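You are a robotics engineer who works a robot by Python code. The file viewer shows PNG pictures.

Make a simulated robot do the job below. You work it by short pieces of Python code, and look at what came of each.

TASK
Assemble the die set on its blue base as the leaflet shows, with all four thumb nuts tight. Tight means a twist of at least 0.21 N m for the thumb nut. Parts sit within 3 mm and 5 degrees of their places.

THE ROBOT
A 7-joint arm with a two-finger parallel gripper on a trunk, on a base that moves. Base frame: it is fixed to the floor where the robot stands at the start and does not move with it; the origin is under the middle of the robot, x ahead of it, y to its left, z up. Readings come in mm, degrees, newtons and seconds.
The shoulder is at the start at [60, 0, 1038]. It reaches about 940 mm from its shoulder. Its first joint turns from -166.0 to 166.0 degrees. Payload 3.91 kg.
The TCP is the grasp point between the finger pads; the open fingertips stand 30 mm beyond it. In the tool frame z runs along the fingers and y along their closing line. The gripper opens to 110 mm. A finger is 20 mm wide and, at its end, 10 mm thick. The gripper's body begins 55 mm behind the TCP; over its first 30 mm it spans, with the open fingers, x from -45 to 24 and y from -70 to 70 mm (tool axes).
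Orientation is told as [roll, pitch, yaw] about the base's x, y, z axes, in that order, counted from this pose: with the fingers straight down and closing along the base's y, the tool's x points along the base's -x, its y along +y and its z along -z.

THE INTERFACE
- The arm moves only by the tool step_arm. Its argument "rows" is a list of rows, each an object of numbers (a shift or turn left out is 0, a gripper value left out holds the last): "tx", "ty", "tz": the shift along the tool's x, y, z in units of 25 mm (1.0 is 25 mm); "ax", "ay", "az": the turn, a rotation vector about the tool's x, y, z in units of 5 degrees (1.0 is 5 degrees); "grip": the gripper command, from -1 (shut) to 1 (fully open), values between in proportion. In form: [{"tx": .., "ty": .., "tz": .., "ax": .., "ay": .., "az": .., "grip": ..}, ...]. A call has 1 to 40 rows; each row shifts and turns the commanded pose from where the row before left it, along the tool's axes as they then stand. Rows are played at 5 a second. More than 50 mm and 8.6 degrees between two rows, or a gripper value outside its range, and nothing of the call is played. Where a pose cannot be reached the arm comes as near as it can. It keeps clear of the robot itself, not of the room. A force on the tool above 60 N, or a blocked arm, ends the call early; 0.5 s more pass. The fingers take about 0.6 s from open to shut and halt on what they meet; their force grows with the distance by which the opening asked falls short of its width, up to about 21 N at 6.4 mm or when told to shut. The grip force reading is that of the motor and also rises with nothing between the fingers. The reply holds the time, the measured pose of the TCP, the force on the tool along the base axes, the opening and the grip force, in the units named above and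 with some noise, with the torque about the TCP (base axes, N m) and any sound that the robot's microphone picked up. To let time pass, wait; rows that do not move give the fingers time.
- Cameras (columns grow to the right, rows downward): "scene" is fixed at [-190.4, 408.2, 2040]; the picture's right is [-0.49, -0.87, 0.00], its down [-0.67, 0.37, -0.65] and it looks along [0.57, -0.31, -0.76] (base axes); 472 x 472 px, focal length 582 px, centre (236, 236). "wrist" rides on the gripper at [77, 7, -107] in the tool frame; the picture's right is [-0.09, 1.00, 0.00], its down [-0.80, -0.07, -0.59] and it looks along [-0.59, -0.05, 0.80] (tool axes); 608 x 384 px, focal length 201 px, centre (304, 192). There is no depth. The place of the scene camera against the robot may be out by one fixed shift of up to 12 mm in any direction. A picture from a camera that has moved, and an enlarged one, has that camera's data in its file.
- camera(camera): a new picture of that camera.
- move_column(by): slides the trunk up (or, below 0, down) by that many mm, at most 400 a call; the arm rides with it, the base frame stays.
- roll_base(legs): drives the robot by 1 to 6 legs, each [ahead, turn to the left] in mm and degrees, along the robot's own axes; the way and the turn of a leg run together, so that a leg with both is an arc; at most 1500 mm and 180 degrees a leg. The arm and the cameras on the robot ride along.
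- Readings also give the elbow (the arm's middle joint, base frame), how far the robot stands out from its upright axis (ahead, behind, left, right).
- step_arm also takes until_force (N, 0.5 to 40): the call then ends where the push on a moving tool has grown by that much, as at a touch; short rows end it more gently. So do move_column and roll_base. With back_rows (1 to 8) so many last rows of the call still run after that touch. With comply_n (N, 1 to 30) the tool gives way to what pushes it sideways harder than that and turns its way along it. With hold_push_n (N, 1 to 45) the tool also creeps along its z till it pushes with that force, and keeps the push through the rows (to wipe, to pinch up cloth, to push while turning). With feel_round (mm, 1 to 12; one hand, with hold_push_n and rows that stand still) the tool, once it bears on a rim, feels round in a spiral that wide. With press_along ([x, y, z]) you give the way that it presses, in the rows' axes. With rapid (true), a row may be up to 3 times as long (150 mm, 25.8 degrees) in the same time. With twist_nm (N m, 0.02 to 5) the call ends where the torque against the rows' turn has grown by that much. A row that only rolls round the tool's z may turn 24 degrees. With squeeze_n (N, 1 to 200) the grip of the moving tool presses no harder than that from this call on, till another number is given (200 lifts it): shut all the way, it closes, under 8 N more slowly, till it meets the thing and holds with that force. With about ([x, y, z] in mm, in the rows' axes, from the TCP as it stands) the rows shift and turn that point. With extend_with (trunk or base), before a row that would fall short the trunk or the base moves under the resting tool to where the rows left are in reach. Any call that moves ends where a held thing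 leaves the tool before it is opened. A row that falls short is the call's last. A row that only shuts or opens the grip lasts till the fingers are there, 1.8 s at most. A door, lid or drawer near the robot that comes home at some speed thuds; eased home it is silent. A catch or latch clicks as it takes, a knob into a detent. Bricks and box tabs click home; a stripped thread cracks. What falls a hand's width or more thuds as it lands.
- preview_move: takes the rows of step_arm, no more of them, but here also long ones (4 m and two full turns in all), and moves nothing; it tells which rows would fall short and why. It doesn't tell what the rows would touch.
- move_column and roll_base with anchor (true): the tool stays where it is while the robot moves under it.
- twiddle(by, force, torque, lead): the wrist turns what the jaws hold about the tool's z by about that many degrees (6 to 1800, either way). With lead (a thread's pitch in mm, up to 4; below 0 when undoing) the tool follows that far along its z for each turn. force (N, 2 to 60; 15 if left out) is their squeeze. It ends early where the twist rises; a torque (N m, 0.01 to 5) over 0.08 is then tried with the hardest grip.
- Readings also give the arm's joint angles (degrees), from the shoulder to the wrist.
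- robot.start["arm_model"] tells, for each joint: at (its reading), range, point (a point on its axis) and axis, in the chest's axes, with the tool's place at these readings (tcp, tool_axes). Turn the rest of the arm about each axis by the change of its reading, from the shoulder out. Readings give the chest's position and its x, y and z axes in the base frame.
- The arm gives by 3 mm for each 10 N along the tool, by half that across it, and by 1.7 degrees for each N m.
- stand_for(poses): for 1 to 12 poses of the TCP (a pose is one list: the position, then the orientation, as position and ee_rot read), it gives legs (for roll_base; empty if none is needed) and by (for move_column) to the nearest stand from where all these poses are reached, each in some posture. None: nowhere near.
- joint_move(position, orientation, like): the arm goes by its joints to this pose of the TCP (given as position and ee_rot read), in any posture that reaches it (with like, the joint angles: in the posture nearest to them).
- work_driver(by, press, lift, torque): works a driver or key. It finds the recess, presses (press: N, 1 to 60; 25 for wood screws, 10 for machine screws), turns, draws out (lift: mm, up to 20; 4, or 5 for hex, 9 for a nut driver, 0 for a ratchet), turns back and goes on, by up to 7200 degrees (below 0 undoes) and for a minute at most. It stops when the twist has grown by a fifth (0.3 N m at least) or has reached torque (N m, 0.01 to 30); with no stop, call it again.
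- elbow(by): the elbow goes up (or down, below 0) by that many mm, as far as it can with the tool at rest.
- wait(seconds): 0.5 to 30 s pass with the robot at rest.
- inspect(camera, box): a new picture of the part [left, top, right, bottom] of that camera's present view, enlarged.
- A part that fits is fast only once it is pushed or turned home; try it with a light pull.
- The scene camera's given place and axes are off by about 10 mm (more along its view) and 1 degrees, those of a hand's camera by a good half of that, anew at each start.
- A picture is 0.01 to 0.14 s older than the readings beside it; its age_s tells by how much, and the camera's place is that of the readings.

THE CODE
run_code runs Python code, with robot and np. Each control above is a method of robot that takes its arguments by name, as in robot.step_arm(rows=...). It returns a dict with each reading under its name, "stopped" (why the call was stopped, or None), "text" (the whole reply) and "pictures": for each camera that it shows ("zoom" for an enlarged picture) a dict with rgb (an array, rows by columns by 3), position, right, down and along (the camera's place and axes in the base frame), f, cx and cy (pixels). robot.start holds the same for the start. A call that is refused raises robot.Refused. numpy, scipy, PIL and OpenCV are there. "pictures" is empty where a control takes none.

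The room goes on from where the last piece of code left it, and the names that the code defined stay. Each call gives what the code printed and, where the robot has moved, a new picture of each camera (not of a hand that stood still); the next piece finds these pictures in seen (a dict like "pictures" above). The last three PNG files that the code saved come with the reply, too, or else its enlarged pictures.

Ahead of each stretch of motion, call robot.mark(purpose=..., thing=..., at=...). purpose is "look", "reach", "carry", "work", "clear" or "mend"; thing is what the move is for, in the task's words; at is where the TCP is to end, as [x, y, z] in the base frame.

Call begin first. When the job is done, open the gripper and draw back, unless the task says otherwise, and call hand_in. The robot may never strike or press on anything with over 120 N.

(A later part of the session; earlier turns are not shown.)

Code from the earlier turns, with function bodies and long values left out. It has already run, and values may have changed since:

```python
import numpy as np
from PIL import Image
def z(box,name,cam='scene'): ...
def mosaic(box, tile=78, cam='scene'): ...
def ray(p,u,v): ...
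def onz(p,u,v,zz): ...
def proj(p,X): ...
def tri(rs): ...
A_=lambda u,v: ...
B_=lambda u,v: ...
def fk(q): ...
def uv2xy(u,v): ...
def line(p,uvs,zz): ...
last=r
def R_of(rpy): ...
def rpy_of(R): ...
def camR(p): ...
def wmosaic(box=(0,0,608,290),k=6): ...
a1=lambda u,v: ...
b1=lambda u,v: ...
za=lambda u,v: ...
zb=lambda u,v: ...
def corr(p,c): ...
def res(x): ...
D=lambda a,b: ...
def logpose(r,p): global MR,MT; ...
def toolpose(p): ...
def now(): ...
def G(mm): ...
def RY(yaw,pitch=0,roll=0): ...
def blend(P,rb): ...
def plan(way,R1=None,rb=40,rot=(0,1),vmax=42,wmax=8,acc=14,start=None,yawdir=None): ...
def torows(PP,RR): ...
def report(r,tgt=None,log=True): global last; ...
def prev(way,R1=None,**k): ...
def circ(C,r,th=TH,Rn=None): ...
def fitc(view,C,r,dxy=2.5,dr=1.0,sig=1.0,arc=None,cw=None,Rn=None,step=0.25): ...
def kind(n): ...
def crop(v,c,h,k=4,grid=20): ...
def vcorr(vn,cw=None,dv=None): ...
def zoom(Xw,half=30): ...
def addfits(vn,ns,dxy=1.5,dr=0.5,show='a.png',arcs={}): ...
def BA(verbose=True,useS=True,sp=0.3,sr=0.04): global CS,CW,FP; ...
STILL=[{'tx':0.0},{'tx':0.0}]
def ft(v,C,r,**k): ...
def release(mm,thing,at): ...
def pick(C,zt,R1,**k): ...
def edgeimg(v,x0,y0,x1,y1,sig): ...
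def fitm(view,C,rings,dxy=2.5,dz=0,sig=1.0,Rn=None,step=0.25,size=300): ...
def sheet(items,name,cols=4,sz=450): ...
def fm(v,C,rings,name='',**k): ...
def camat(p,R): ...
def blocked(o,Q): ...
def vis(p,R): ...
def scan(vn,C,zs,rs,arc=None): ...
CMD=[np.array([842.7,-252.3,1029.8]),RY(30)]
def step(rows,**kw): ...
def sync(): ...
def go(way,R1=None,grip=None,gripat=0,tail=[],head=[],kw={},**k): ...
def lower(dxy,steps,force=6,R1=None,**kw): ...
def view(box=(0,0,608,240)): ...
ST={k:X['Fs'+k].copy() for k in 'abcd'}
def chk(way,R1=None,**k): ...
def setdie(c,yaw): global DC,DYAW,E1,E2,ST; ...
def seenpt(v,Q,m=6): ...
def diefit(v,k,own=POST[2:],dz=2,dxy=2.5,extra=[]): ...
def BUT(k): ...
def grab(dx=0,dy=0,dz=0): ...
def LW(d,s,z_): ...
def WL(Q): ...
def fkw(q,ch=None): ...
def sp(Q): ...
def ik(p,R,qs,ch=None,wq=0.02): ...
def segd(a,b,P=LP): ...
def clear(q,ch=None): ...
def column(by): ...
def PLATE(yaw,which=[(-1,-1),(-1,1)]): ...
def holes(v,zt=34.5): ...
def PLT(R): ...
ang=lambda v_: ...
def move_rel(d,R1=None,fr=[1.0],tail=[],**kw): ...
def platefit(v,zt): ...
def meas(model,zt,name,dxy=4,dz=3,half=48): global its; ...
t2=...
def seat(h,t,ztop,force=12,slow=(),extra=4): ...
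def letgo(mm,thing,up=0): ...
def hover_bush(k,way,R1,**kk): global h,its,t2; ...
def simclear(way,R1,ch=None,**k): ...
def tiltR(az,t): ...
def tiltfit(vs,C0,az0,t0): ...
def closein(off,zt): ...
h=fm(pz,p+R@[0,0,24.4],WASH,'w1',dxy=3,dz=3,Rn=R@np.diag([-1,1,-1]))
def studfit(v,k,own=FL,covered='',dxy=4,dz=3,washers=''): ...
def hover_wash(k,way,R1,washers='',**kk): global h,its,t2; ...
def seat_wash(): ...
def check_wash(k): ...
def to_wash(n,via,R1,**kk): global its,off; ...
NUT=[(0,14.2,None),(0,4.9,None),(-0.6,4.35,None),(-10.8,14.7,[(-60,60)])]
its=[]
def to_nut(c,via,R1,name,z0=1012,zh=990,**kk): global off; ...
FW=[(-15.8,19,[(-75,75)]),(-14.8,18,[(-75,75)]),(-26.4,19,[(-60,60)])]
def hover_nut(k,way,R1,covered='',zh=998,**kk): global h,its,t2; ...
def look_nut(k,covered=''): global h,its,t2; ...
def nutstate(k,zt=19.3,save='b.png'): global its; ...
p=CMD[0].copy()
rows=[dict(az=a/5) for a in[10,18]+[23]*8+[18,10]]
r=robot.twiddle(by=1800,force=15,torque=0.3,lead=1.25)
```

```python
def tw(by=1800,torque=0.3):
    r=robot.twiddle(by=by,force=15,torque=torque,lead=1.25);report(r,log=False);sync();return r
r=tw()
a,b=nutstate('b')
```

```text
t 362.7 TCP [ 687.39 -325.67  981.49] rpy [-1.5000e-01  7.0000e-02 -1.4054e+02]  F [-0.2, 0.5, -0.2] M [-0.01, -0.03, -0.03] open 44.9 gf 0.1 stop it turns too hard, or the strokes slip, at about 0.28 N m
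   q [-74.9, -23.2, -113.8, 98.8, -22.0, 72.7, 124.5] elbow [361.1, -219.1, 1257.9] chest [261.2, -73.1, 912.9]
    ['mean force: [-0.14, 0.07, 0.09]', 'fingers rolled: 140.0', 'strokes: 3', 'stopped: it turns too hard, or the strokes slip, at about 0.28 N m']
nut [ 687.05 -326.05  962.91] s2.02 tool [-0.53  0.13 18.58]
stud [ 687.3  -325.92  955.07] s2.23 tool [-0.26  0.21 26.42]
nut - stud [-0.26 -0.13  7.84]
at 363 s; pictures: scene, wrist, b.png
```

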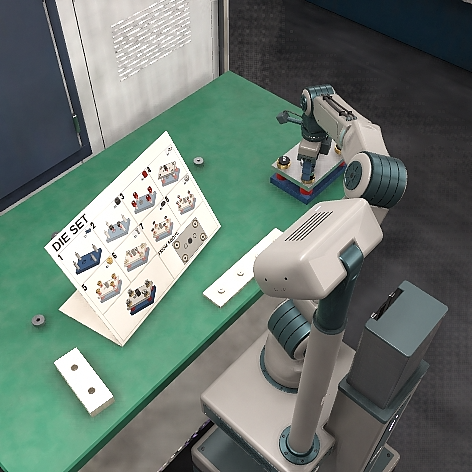

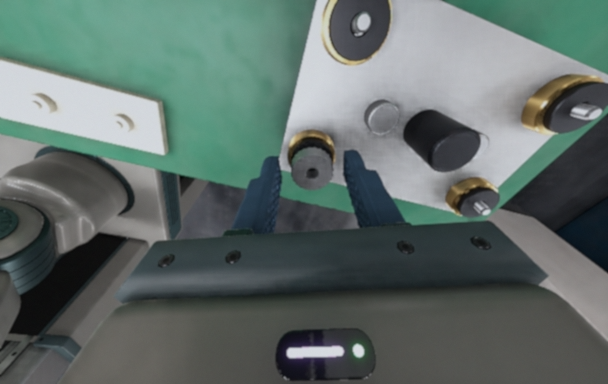

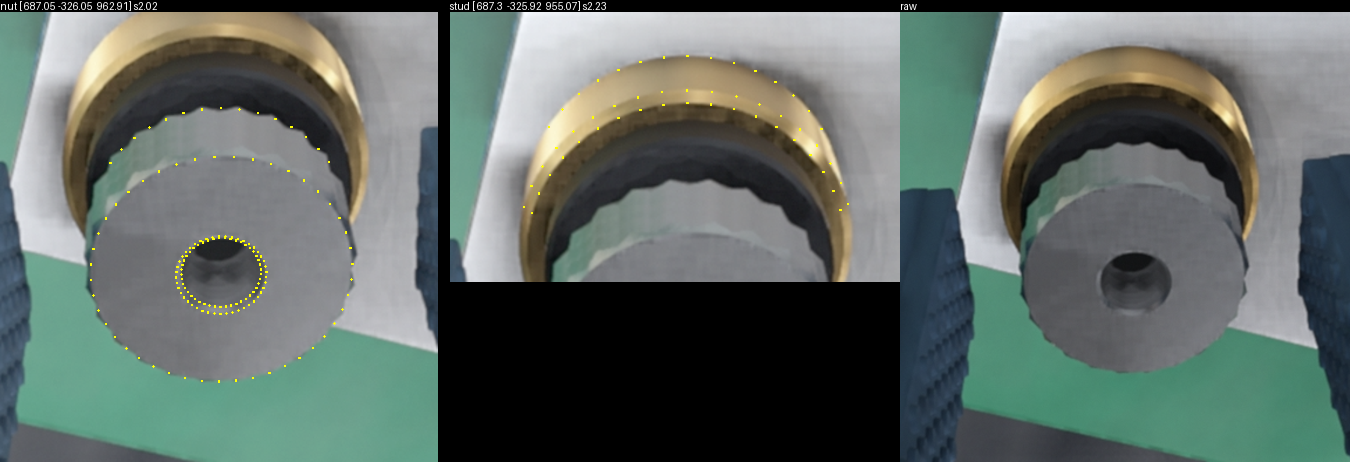

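```python
pa=zoom(now()[0]+[0,0,-30],42)
r=step([dict(grip=-1)]);print(r['opening'],r['moment'],r['wrist_force'])
r=step([dict(az=0.2)]*5,twist_nm=0.33);report(r,log=False)
pb=zoom(now()[0]+[0,0,-30],42)
Image.fromarray(np.hstack([pa['rgb'],pb['rgb']])).resize((1824,576)).save('a.png')
```

```text
29.0 [0.0, 0.02, -0.01] [-0.6, -0.3, 0.2]
t 365.3 TCP [ 688.55 -326.79  981.03] rpy [-1.0000e-01  4.0000e-02 -1.4489e+02]  F [0.7, -0.4, 0.9] M [-0.03, 0.0, 0.27] open 29.1 gf 20.5 stop None
   q [-75.5, -22.7, -114.8, 98.8, -21.5, 72.5, 128.3] elbow [362.4, -212.6, 1259.9] chest [261.2, -73.1, 912.9]
    ["joints allow a turn about the tool's z of: [50.0, -340.0]"]
at 365 s; pictures: scene, wrist, a.png
```

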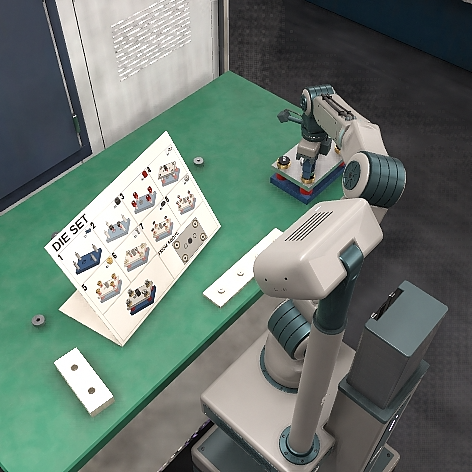

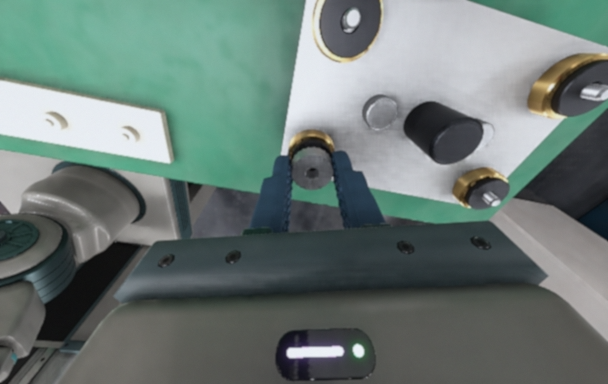

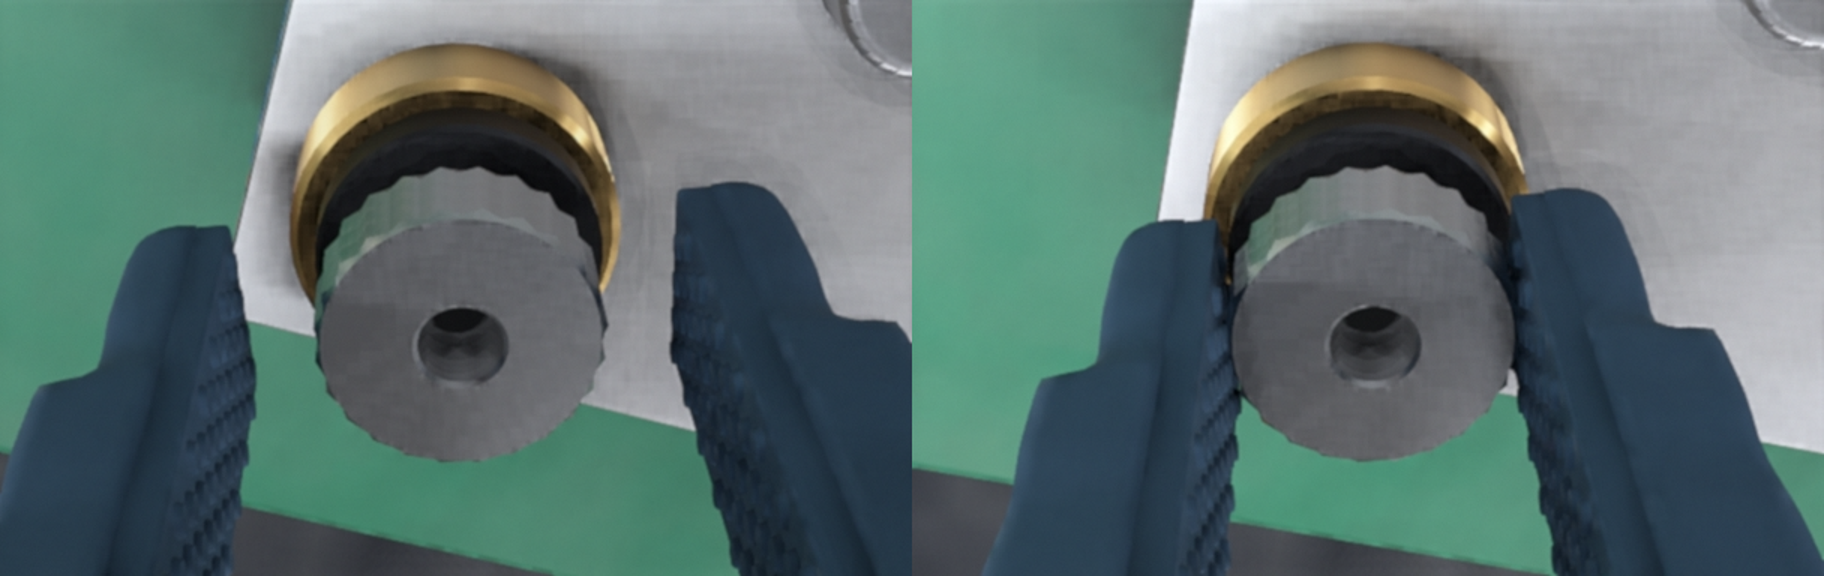

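```python
r=step([dict(az=0.4)]*5,twist_nm=0.12);report(r,log=False)
pc=zoom(now()[0]+[0,0,-30],42)
Image.fromarray(np.hstack([pb['rgb'],pc['rgb']])).resize((1824,576)).save('a.png')
```

```text
t 366.6 TCP [ 688.01 -326.77  980.6 ] rpy [-8.0000e-02  1.3000e-01 -1.5503e+02]  F [1.7, -2.2, -0.3] M [0.0, -0.01, 0.28] open 29.1 gf 20.9 stop None
   q [-76.6, -21.6, -117.0, 99.0, -20.1, 71.8, 137.2] elbow [362.7, -209.6, 1262.5] chest [261.3, -73.2, 912.9]
    ["joints allow a turn about the tool's z of: [40.0, -350.0]"]
at 367 s; pictures: scene, wrist, a.png
```

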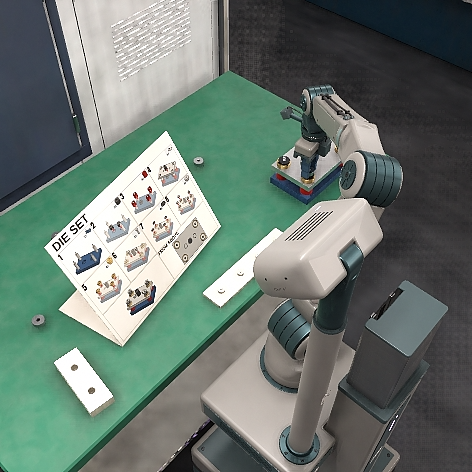

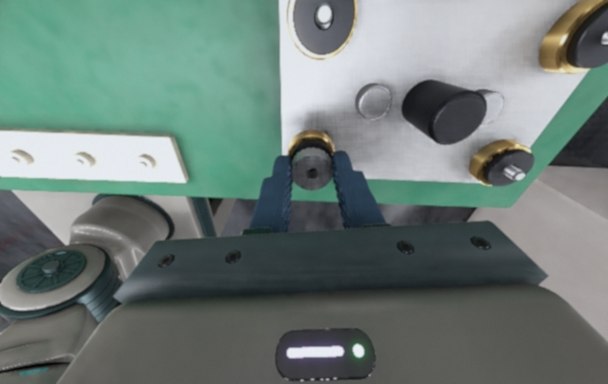

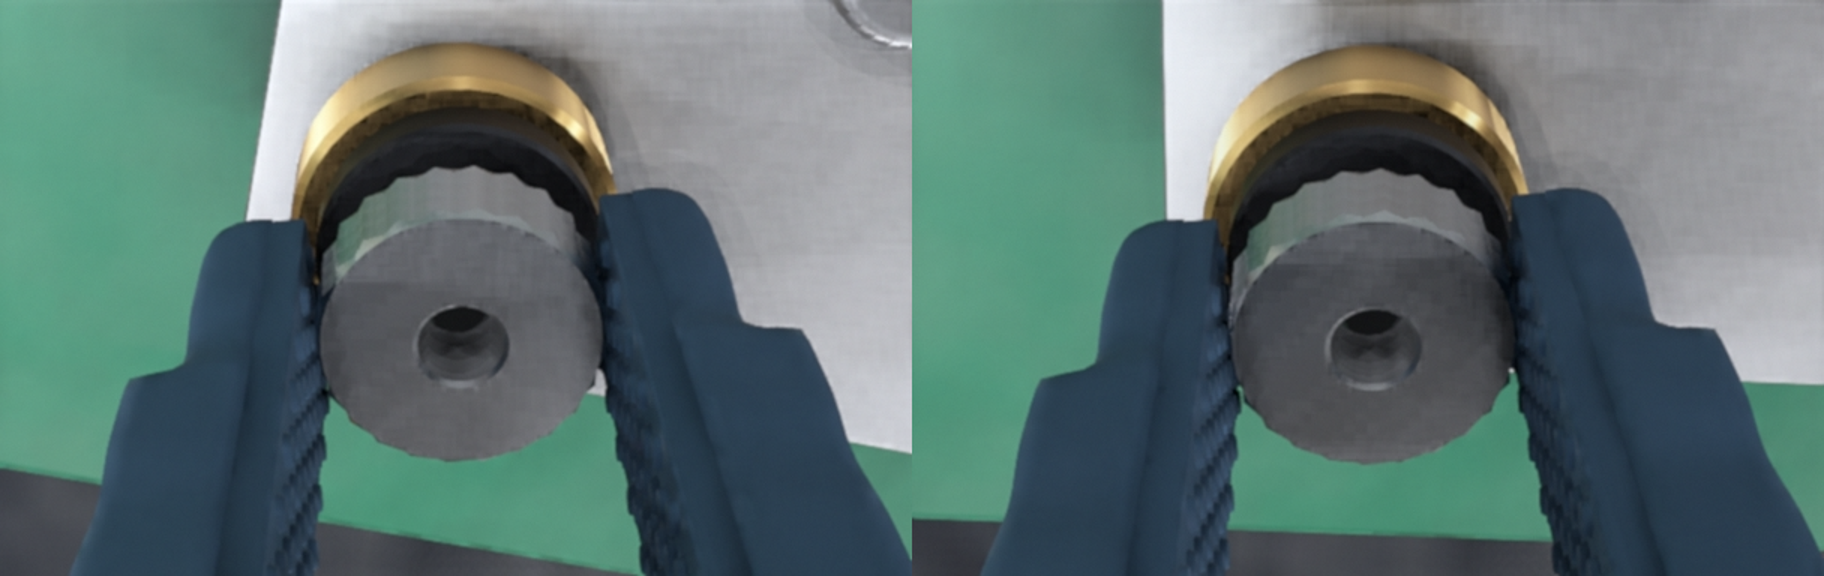

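```python
letgo(52,'thumb nut')
r=robot.move_column(by=last['trunk travel left (down, up)'][1]-2);report(r,log=False);sync()
CH=np.array(r['chest position']);qa=np.array(r['joint angles'])
N1=np.array([946.3,-125.2,876.2])
qb,e=ik(np.r_[N1[:2],1040],RY(18),[15,50,-10,70,10,60,-30]);print(qb.round(1),e)
for f in np.linspace(0,1,11):
    q=qa+(qb-qa)*f;p,R,pp=fkw(q);print(p.round(0),R[:,2].round(2),pp[3].round(0),clear(q))
```

```text
open 51.8 [-0.2, 1.0, -0.7]
t 370.5 TCP [ 687.5  -326.73 1230.82] rpy [-0.0000e+00  1.2000e-01 -1.5556e+02]  F [-0.1, -0.3, -0.3] M [0.06, 0.01, 0.01] open 51.8 gf 0.0 stop None
   q [-76.9, -21.5, -117.4, 99.1, -20.0, 71.5, 137.6] elbow [366.1, -207.3, 1509.9] chest [261.7, -72.9, 1163.7]
[ 17.8  49.  -11.4  71.6   9.9  60.4 -30.5] 0.0003623368289142696
[ 689. -325. 1230.] [ 0. -0. -1.] [ 365. -207. 1511.] {'fore': 478.0, 'fore2': 589.0, 'upper': 434.0, 'hand': 396.0, 'cam': 385.0}
[ 702. -309. 1300.] [ 0.14 -0.1  -0.99] [ 346. -163. 1529.] {'fore': 506.0, 'fore2': 607.0, 'upper': 434.0, 'hand': 411.0, 'cam': 402.0}
[ 718. -280. 1355.] [ 0.23 -0.2  -0.95] [ 342. -115. 1540.] {'fore': 519.0, 'fore2': 609.0, 'upper': 434.0, 'hand': 416.0, 'cam': 407.0}
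[ 742. -243. 1389.] [ 0.28 -0.28 -0.92] [ 354.  -69. 1544.] {'fore': 514.0, 'fore2': 594.0, 'upper': 434.0, 'hand': 407.0, 'cam': 398.0}
[ 775. -204. 1396.] [ 0.3  -0.34 -0.89] [ 379.  -29. 1540.] {'fore': 491.0, 'fore2': 564.0, 'upper': 434.0, 'hand': 382.0, 'cam': 373.0}
[ 814. -169. 1377.] [ 0.29 -0.37 -0.88] [ 416.    0. 1529.] {'fore': 452.0, 'fore2': 522.0, 'upper': 434.0, 'hand': 342.0, 'cam': 334.0}
[ 855. -144. 1334.] [ 0.26 -0.37 -0.89] [ 460.   17. 1511.] {'fore': 401.0, 'fore2': 473.0, 'upper': 434.0, 'hand': 291.0, 'cam': 286.0}
[ 892. -129. 1272.] [ 0.2  -0.34 -0.92] [ 509.   19. 1487.] {'fore': 343.0, 'fore2': 421.0, 'upper': 426.0, 'hand': 236.0, 'cam': 233.0}
[ 921. -123. 1196.] [ 0.13 -0.27 -0.95] [ 556.    5. 1457.] {'fore': 285.0, 'fore2': 367.0, 'upper': 397.0, 'hand': 189.0, 'cam': 182.0}
[ 938. -123. 1116.] [ 0.06 -0.15 -0.99] [ 597.  -22. 1423.] {'fore': 236.0, 'fore2': 315.0, 'upper': 366.0, 'hand': 167.0, 'cam': 151.0}
[ 946. -125. 1040.] [-0. -0. -1.] [ 630.  -62. 1385.] {'fore': 204.0, 'fore2': 269.0, 'upper': 335.0, 'hand': 176.0, 'cam': 157.0}
at 370 s; pictures: scene, wrist
```

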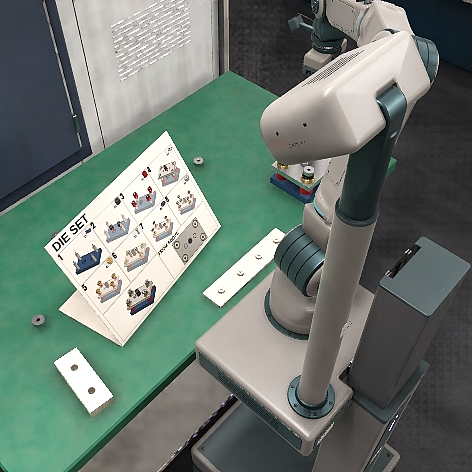

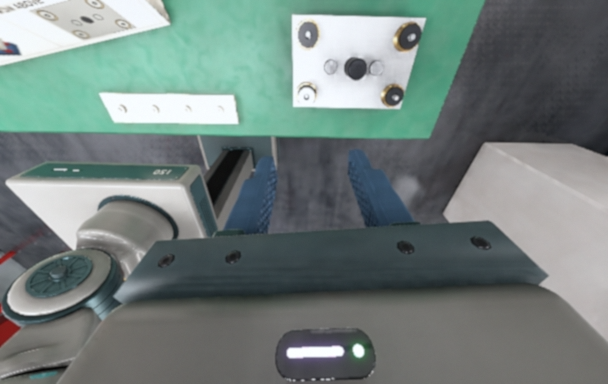

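```python
robot.mark(purpose='reach',thing='thumb nut',at=[N1[0],N1[1],895.5])
r=robot.joint_move(position=[N1[0],N1[1],1030],orientation=[0,0,30],like=[float(a) for a in qb+[0,0,0,0,0,0,-12]]);report(r,log=False)
CMD[:]=[np.array([N1[0],N1[1],1030.]),RY(30)]
way=[[N1[0],N1[1],897]]
simclear(way,RY(30));chk(way,RY(30))
```

```text
t 374.9 TCP [ 945.83 -126.84 1029.68] rpy [-0.05 -0.15 29.99]  F [0.1, 0.2, 0.0] M [0.0, -0.01, -0.01] open 51.8 gf 0.1 stop None
   q [18.4, 49.6, -10.3, 71.9, 9.2, 59.1, -42.0] elbow [634.4, -64.7, 1380.9] chest [261.8, -72.6, 1164.2]
{'fore': 132.0, 'fore2': 178.0, 'upper': 260.0, 'hand': 176.0, 'cam': 166.0, 'fing': 136.0, 'body': 111.0} [ 19.  61.  -9.  72.  11.  47. -43.] 0.0
7 rows every row is in reach
at 375 s; pictures: scene, wrist
```

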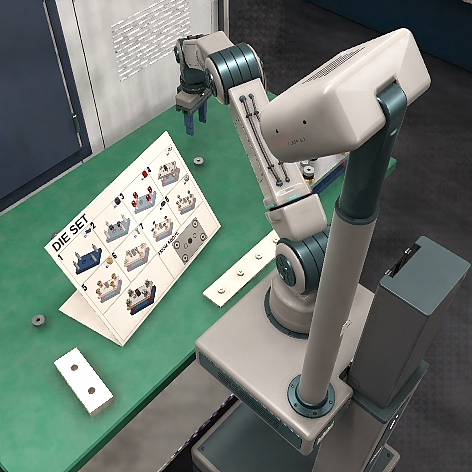

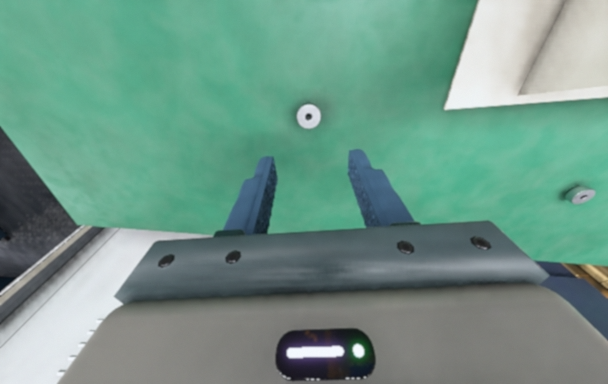

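```python
go(way,RY(30),vmax=34,acc=11,tail=STILL)
its=[];off=meas(NUT,20,'nut1',dxy=5,dz=4,half=40);sheet(its,'a.png')
NUTTOP=8.0
if np.abs(off[:2]).max()<4.5 and abs(off[2]-19.3)<3.5:
    grab(off[0],off[1],off[2]-19.3)
    if 27<last['opening']<32:
        p=CMD[0].copy();s=ST['d']
        V32=hover_nut('d',[[p[0],p[1],1015],[s[0],s[1],1018]],RY(75),covered='b',rb=[55,17],rot=(0.15,0.9))
```

```text
t 376.8 TCP [ 945.31 -124.36  896.92] rpy [ 0.06 -0.26 29.98] ('err', array([-0.99,  0.84, -0.08])) F [0.1, -0.5, 0.8] M [0.02, 0.01, -0.01] open 51.8 gf 0.0 stop None
   q [19.5, 61.4, -8.2, 72.3, 10.2, 46.7, -42.6] elbow [668.6, -70.3, 1312.7] chest [261.9, -72.7, 1164.1]
    ['mean force: [0.23, -0.09, -0.1]', "joints allow a turn about the tool's z of: [240.0, -160.0]"]
nut1 [ 946.81 -123.79  876.72] s2.09 tool [-1.49 -0.27 20.21]
t 377.5 TCP [ 946.33 -124.43  894.89] rpy [-0.04 -0.22 30.02]  F [-0.6, -0.5, 0.6] M [0.01, 0.03, 0.02] open 28.8 gf 21.2 stop None
   q [19.4, 61.5, -8.3, 72.1, 10.2, 46.8, -42.5] elbow [670.4, -68.9, 1311.6] chest [261.8, -72.7, 1164.2]
    ["joints allow a turn about the tool's z of: [240.0, -160.0]"]
{'fore': 131.0, 'fore2': 177.0, 'upper': 259.0, 'hand': 176.0, 'cam': 166.0, 'fing': 145.0, 'body': 115.0} [  56.   52.    1.   72.   -1.   56. -113.] 0.0
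14 rows every row is in reach
t 381.0 TCP [ 815.   -445.19  998.75] rpy [-0.16  0.13 74.8 ] ('err', array([-0.93,  1.18,  0.75])) F [0.4, 0.2, -0.7] M [0.0, -0.01, 0.02] open 28.8 gf 21.2 stop None
   q [56.0, 51.5, 0.3, 72.8, -0.4, 55.4, -112.6] elbow [571.7, -253.8, 1370.3] chest [261.8, -72.9, 1163.8]
    ['mean force: [-0.48, -0.37, -0.36]', "joints allow a turn about the tool's z of: [320.0, -90.0]"]
held [ 815.11 -444.42  978.94] s2.27 tool [-0.81  0.15 19.81]
stud d via c [ 815.74 -446.61  954.27] s2.51 tool [ 1.09 -0.96 44.48]
flange [ 815.61 -446.47  954.27] s2.24 tool [ 0.98 -0.8  44.48]
offset [  0.62  -2.19 -24.67]
at 381 s; pictures: scene, wrist, a.png, b.png
```

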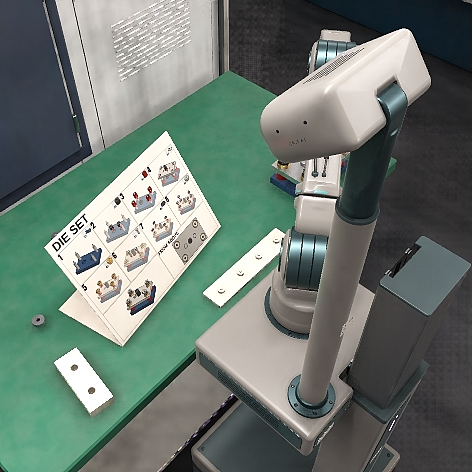

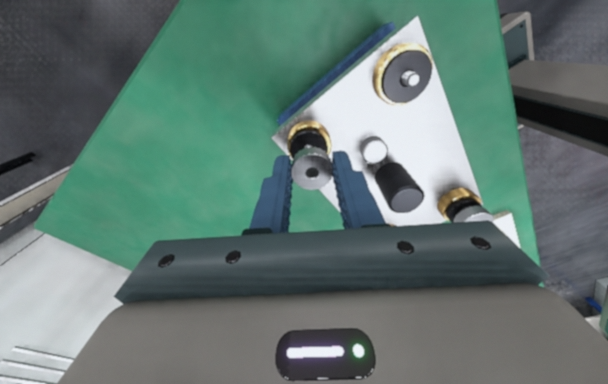

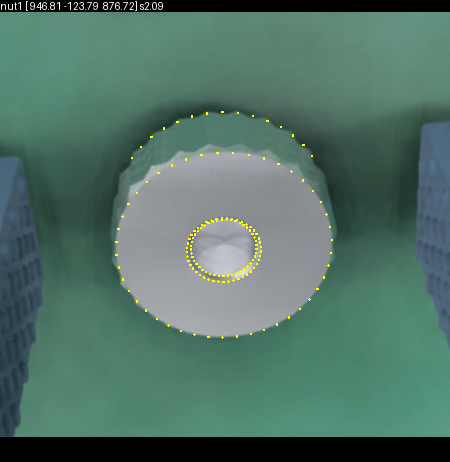

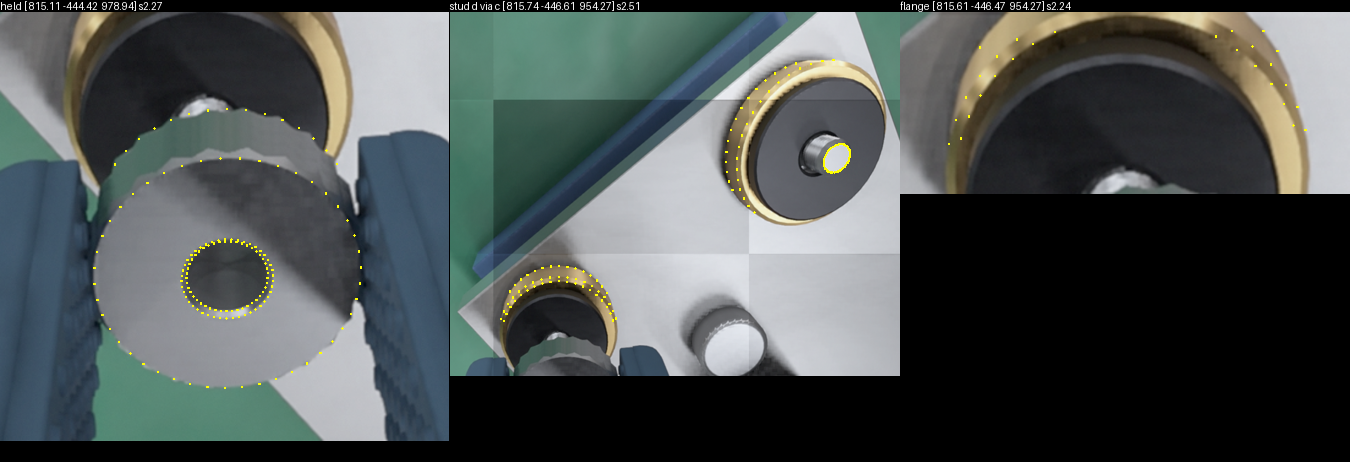

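```python
def set_nut(k):
    D_=h[2]-(t2[2]+13);steps=[1,2,2]
    while sum(steps)<D_+4.5: steps.append(2 if sum(steps)<D_-5 else 1.2)
    p0=now()[0];p,R=lower(t2-h,steps,force=3.5);print('went down',round(p0[2]-p[2],1),'of',round(D_,1))
    a,b=nutstate(k);return a-b,R.T@(a-p)
def roll(total,lead=0.,vmax=23.5):
    n=int(np.ceil(abs(total)/vmax))+2;w_=np.ones(n);w_[[0,-1]]=0.4;w_[[1,-2]]=0.8;w_*=total/w_.sum()
    return [dict(az=float(a/5),tz=float(a/360*lead/25)) if lead else dict(az=float(a/5)) for a in w_]
dd,ot=set_nut('d')
print(robot.preview_move(rows=roll(270))['text'])
if dd[2]<14 and np.abs(dd[:2]).max()<1.2:
    p=CMD[0].copy();robot.mark(purpose='work',thing='thumb nut',at=[p[0],p[1],p[2]-5])
    r=step(roll(270),hold_push_n=4,twist_nm=0.2,about=[float(ot[0]),float(ot[1]),0]);report(r,log=False)
    a,b=nutstate('d')
```

```text
t 383.4 TCP [ 815.76 -446.76  987.39] rpy [3.000e-02 1.000e-02 7.484e+01]  F [-0.6, 0.6, 0.6] M [0.01, 0.01, 0.0] open 28.8 gf 20.7 stop stopped in row 9: the force on the tool changed by as much as was asked; the commanded pose now lies on the row's line, as far along as the tool got
   q [56.2, 53.0, 0.4, 72.2, -0.4, 54.9, -112.7] elbow [575.1, -256.6, 1359.9] chest [261.7, -72.8, 1163.8]
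    ["joints allow a turn about the tool's z of: [320.0, -90.0]", "stopped in row 9: the force on the tool changed by as much as was asked; the commanded pose now lies on the row's line, as far along as the tool got"]
went down 11.4 of 11.7
nut [ 815.76 -446.12  967.74] s2.31 tool [-0.63  0.16 19.65]
stud [ 815.63 -446.14  955.07] s2.37 tool [-0.57  0.28 32.32]
nut - stud [ 0.13  0.02 12.67]
every row is in reach
t 386.9 TCP [ 818.03 -446.45  985.86] rpy [-1.2000e-01 -3.0000e-02  1.6492e+02]  F [-3.3, 2.2, 1.8] M [0.01, 0.03, 0.0] open 28.8 gf 20.7 stop None
   q [29.7, 64.2, -51.4, 71.9, 50.0, 66.6, 129.0] elbow [658.3, -156.9, 1309.3] chest [261.3, -72.6, 1163.8]
    ["joints allow a turn about the tool's z of: [50.0, -360.0]"]
nut [ 817.29 -446.4   966.01] s2.34 tool [-0.71  0.18 19.85]
stud [ 817.61 -446.29  955.07] s2.16 tool [-4.300e-01  2.000e-02  3.079e+01]
nut - stud [-0.32 -0.1  10.94]
at 387 s; pictures: scene, wrist, b.png
```

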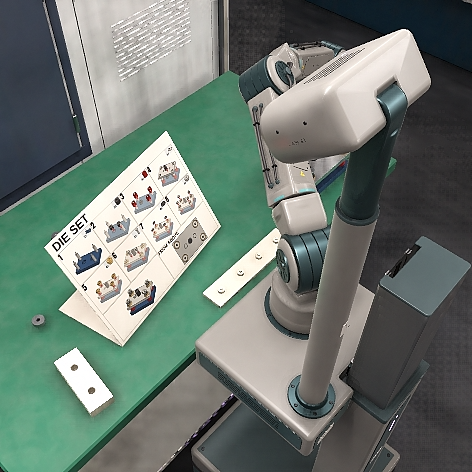

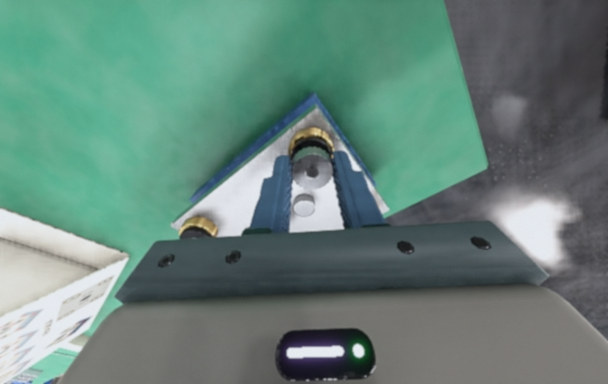

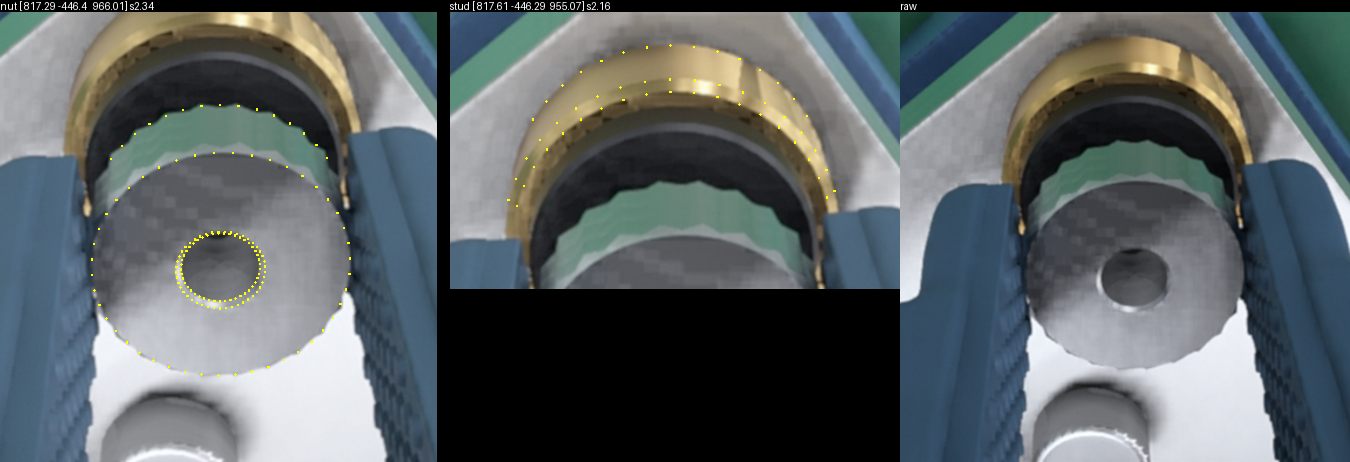

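```python
def stroke(k,back,fwd):
    global its
    r=step([dict(grip=G(41))]+roll(-back)+[dict(tx=0.)])
    its=[];o=meas(NUT,19.7,'regrip',dxy=2.5,dz=2.5,half=40)
    o=np.clip(o-[0,0.15,19.6],-2,2)
    rows=([dict(tx=o[0]/25,ty=o[1]/25,tz=o[2]/25)] if np.linalg.norm(o[:2])>0.6 or abs(o[2])>1.2 else [])+[dict(grip=-1)]
    r=step(rows);y0=rpy_of(now()[1])[2]
    r=step(roll(fwd,1.25),twist_nm=0.17);y1=rpy_of(now()[1])[2]
    turned=(y0-y1+5)%360-5
    print('turned',round(turned),'F',r['wrist_force'],'M',r['moment'],'stop',r['stopped'],'q',r['joint angles']);return r,turned
tot=270;back=270
for i in range(3):
    r,t_=stroke('d',back,270);tot+=t_;back=t_
    if r['stopped'] or np.linalg.norm(r['wrist_force'])>12: break
print(tot);report(r,log=False);a,b=nutstate('d')
```

```text
regrip [ 815.59 -447.3   967.73] s2.34 tool [ 0.3  2.1 18.3]
turned 270 F [2.6, -1.5, -0.2] M [-0.04, -0.07, 0.06] stop None q [29.8, 63.9, -51.0, 72.4, 49.7, 66.1, 128.9]
regrip [ 815.98 -445.27  966.32] s2.40 tool [-0.71 -0.29 19.6 ]
turned 271 F [0.2, -4.5, 0.3] M [-0.01, 0.01, 0.0] stop None q [29.7, 63.9, -50.8, 72.6, 49.8, 65.6, 128.7]
regrip [ 815.51 -446.79  964.45] s2.45 tool [ 0.08 -0.3  18.99]
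turned 271 F [-2.0, -1.8, 1.0] M [-0.02, 0.02, 0.04] stop None q [29.5, 64.3, -51.5, 72.6, 50.5, 66.0, 127.8]
1081.4298898825434
t 409.8 TCP [ 814.49 -447.75  982.72] rpy [5.0000e-02 5.0000e-02 1.6582e+02]  F [-2.0, -1.8, 1.0] M [-0.02, 0.02, 0.04] open 28.7 gf 21.2 stop None
   q [29.5, 64.3, -51.5, 72.6, 50.5, 66.0, 127.8] elbow [657.1, -156.1, 1309.6] chest [260.9, -74.7, 1163.9]
    ["joints allow a turn about the tool's z of: [50.0, -360.0]"]
nut [ 814.76 -448.06  963.56] s2.34 tool [ 0.32  0.22 19.16]
stud [ 814.96 -447.96  955.07] s2.15 tool [ 0.48  0.07 27.66]
nut - stud [-0.2 -0.1  8.5]
at 410 s; pictures: scene, wrist, b.png
```

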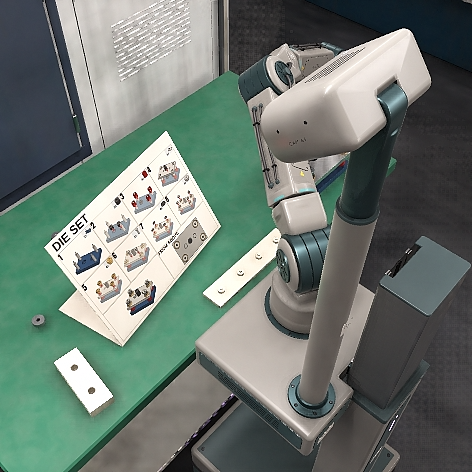

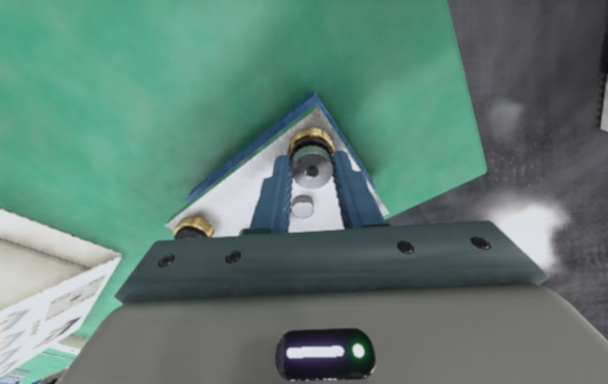

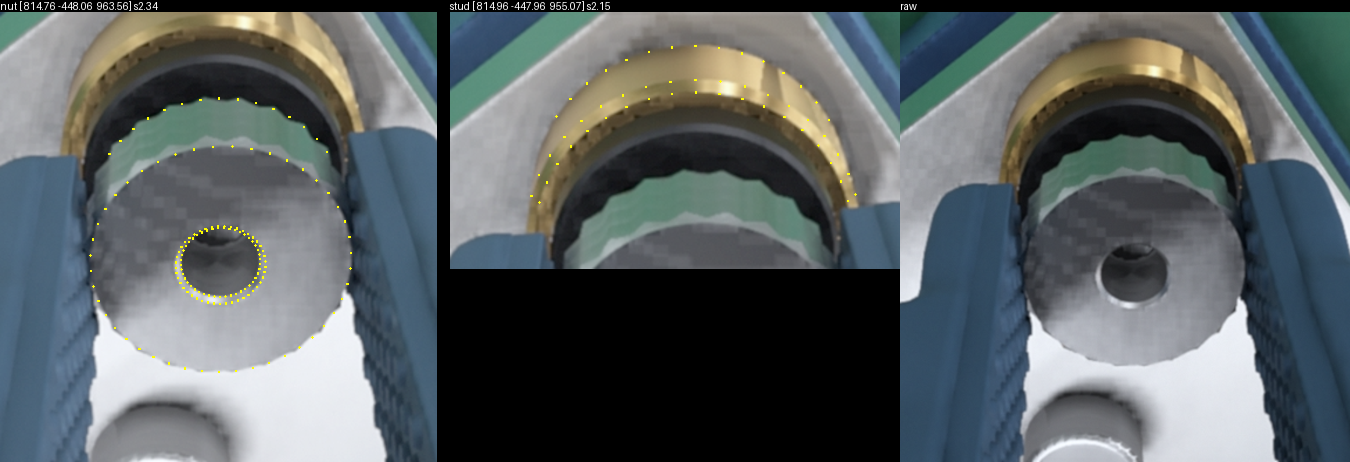

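```python
for i in range(2):
    r,t_=stroke('d',back,270);tot+=t_;back=t_
    if r['stopped'] or np.linalg.norm(r['wrist_force'])>12 or r['moment'][2]>0.15: break
print(tot);report(r,log=False);a,b=nutstate('d')
```

```text
regrip [ 816.47 -446.6   963.9 ] s2.46 tool [-0.15  0.22 18.59]
turned 270 F [-1.9, -1.3, 0.2] M [-0.03, 0.05, 0.01] stop None q [29.9, 64.2, -50.7, 72.5, 49.9, 65.6, 127.1]
regrip [ 816.63 -446.3   962.54] s2.41 tool [ 0.16  0.47 19.22]
turned 106 F [-0.7, -0.2, 0.0] M [0.03, -0.01, -0.15] stop stopped in row 7: the torque grew by the amount asked; the commanded pose is now the measured one q [44.8, 54.9, -19.8, 72.5, 19.6, 55.6, -20.7]
1457.7240637192435
t 423.7 TCP [ 817.04 -447.88  980.41] rpy [ -0.15  -0.21 -29.35]  F [-0.7, -0.2, 0.0] M [0.03, -0.01, -0.15] open 28.9 gf 21.6 stop stopped in row 7: the torque grew by the amount asked; the commanded pose is now the measured one
   q [44.8, 54.9, -19.8, 72.5, 19.6, 55.6, -20.7] elbow [606.3, -216.9, 1351.6] chest [261.7, -73.6, 1163.8]
    ["joints allow a turn about the tool's z of: [210.0, -190.0]", 'stopped in row 7: the torque grew by the amount asked; the commanded pose is now the measured one']
nut [ 817.33 -447.92  961.67] s2.31 tool [-0.19  0.15 18.74]
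stud [ 816.73 -447.57  955.07] s2.00 tool [ 0.52  0.19 25.34]
nut - stud [ 0.59 -0.35  6.6 ]
at 424 s; pictures: scene, wrist, b.png
```

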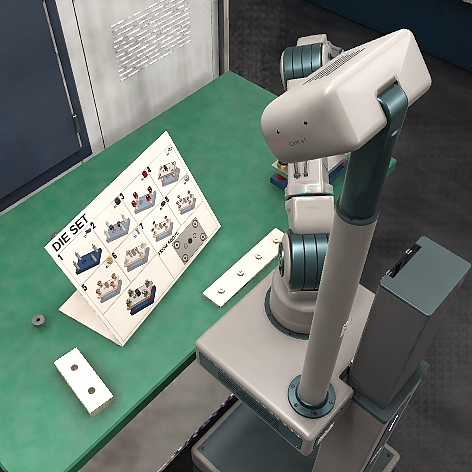

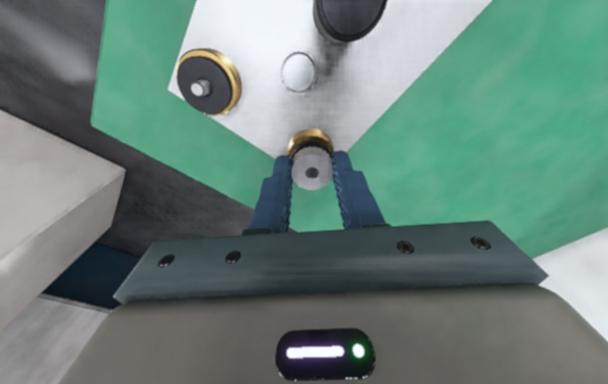

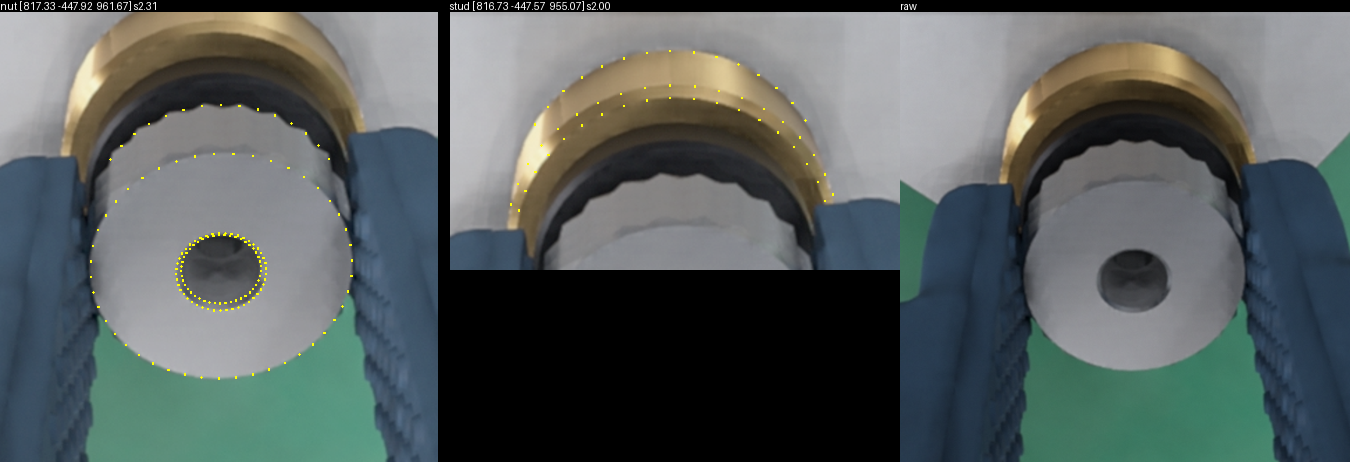

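```python
def knurl():
    """phase of the nut's teeth in the hand's picture, degrees"""
    p,R=now();pz=zoom(p+R@[0,0,30],36);f=fitm(pz,p+R@[0,0,19.2],NUT,dxy=1.5,dz=1.5);return pz
def snug(deg=30,n=10):
    pa=knurl();r=step([dict(az=deg/n/5)]*n,twist_nm=0.6);report(r,log=False);pb=knurl()
    Image.fromarray(np.hstack([pa['rgb'],pb['rgb']])).resize((1824,576)).save('a.png');return r
r=snug(30,10)
```

```text
t 426.6 TCP [ 815.87 -446.98  980.11] rpy [ -0.1   -0.14 -58.81]  F [-1.4, -0.6, 0.4] M [-0.03, -0.02, 0.15] open 29.2 gf 20.9 stop None
   q [41.6, 56.2, -25.9, 72.3, 25.5, 57.0, 5.4] elbow [618.7, -203.2, 1344.7] chest [261.7, -73.9, 1163.8]
    ["joints allow a turn about the tool's z of: [180.0, -220.0]"]
at 427 s; pictures: scene, wrist, a.png
```

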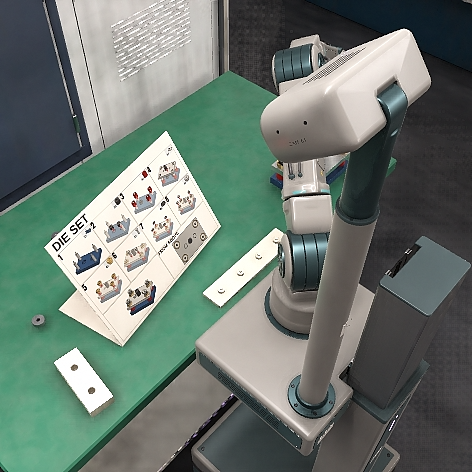

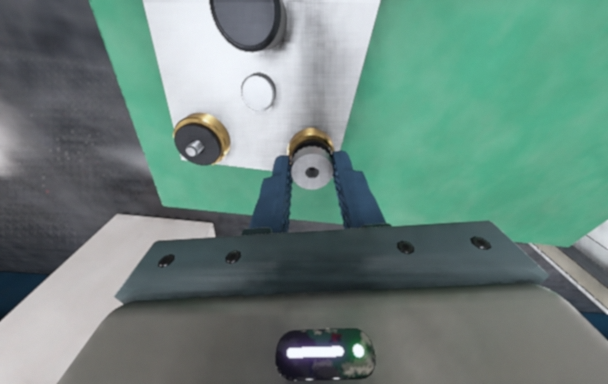

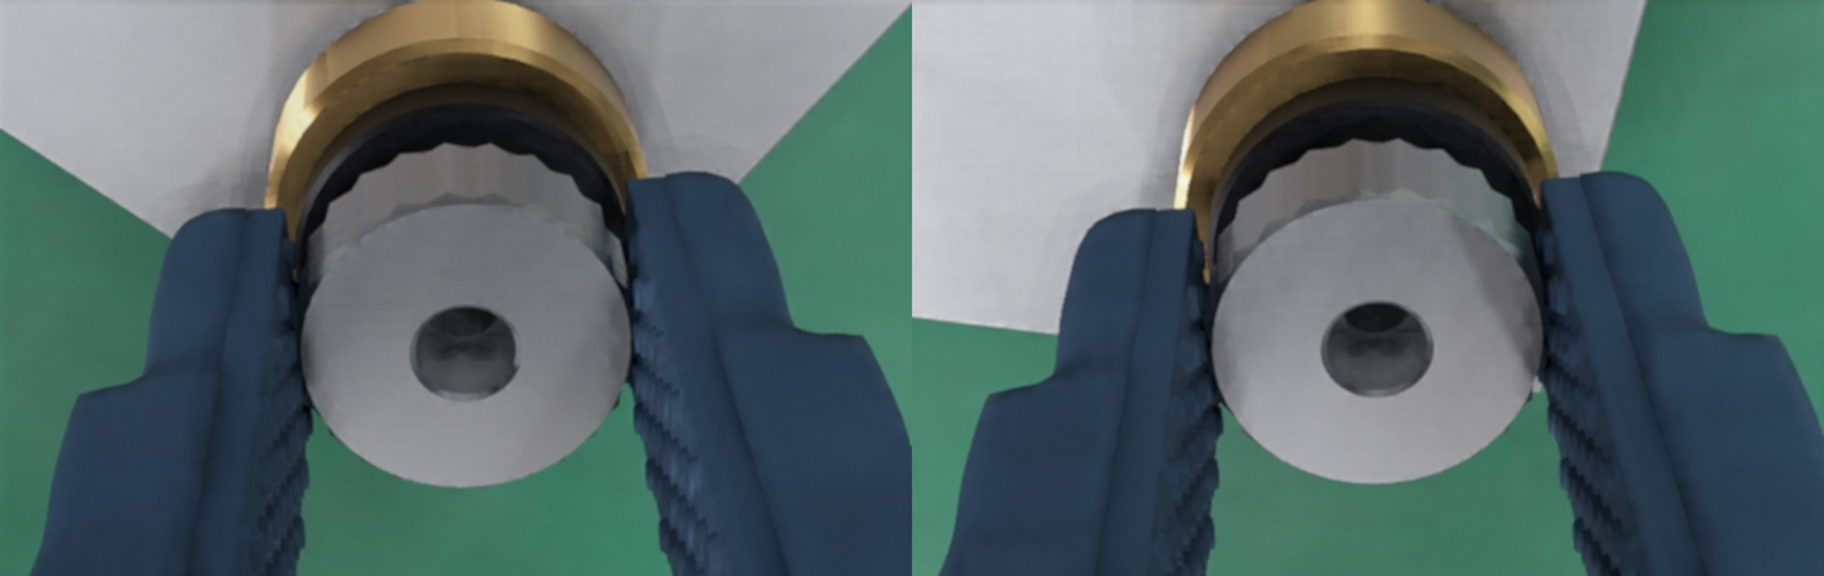

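```python
r=snug(30,10)
```

```text
t 428.8 TCP [ 815.93 -446.83  980.58] rpy [  0.16   0.   -88.55]  F [-1.9, -0.1, 1.2] M [0.0, 0.12, 0.12] open 28.9 gf 21.1 stop None
   q [38.5, 57.4, -31.7, 72.6, 31.4, 58.4, 31.8] elbow [626.8, -191.6, 1342.0] chest [261.4, -73.8, 1163.8]
    ["joints allow a turn about the tool's z of: [150.0, -250.0]"]
at 429 s; pictures: scene, wrist, a.png
```

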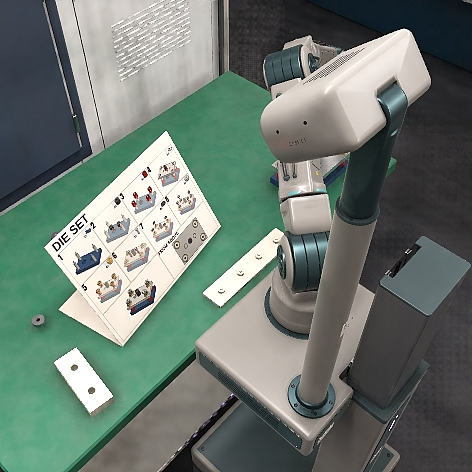

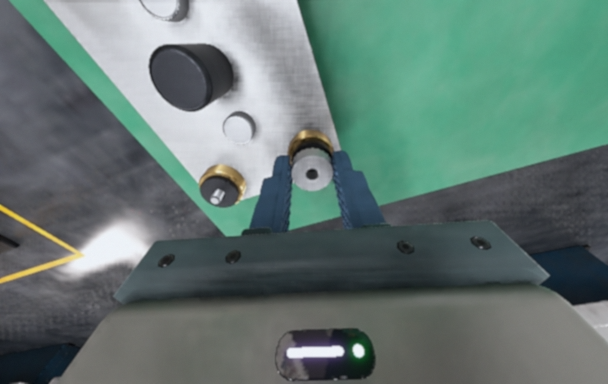

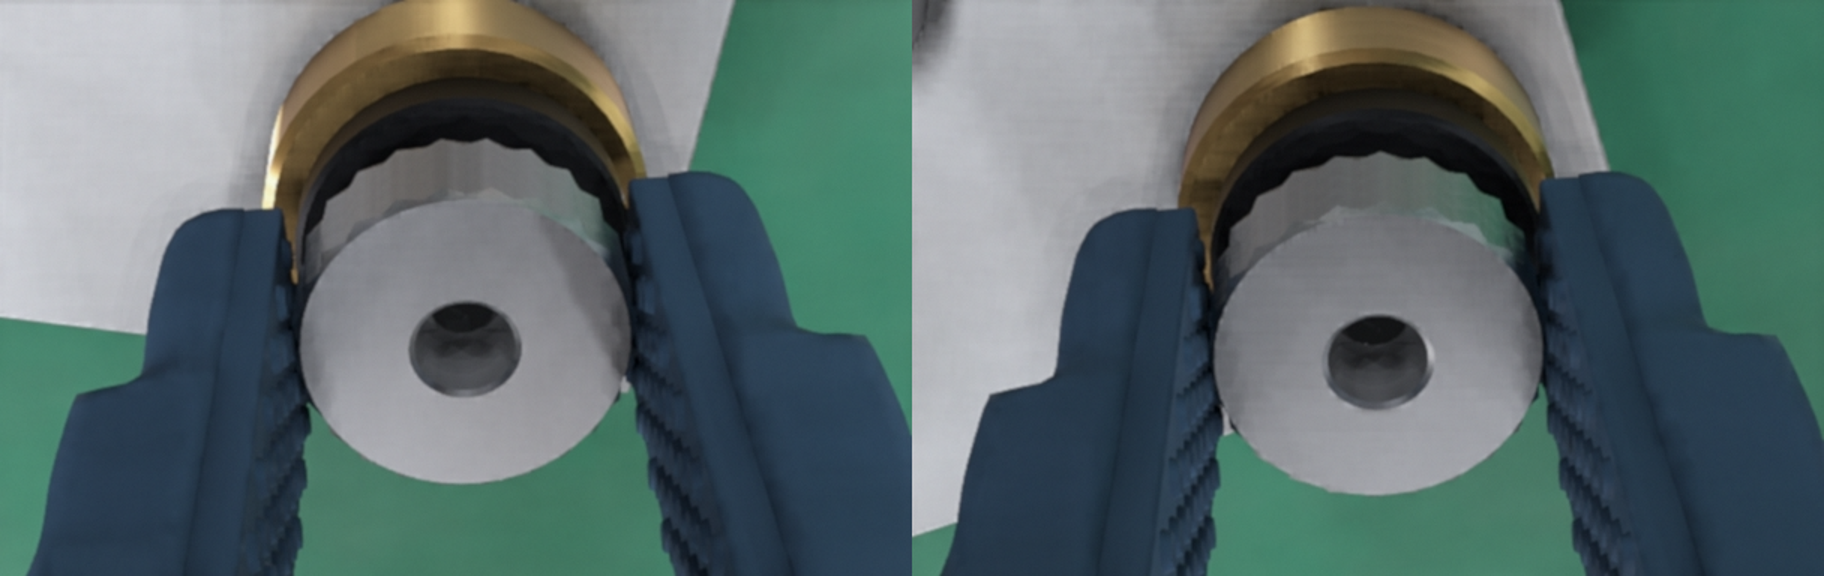

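```python
r=snug(5,5)
```

```text
t 430.2 TCP [ 816.9  -447.33  981.56] rpy [ 3.000e-02  3.000e-02 -9.387e+01]  F [-1.3, 0.9, 0.5] M [0.02, 0.03, 0.19] open 28.8 gf 21.2 stop None
   q [38.1, 57.8, -32.7, 72.4, 32.3, 58.9, 36.5] elbow [629.1, -193.0, 1339.4] chest [261.7, -73.8, 1163.8]
    ["joints allow a turn about the tool's z of: [150.0, -260.0]"]
at 430 s; pictures: scene, wrist, a.png
```

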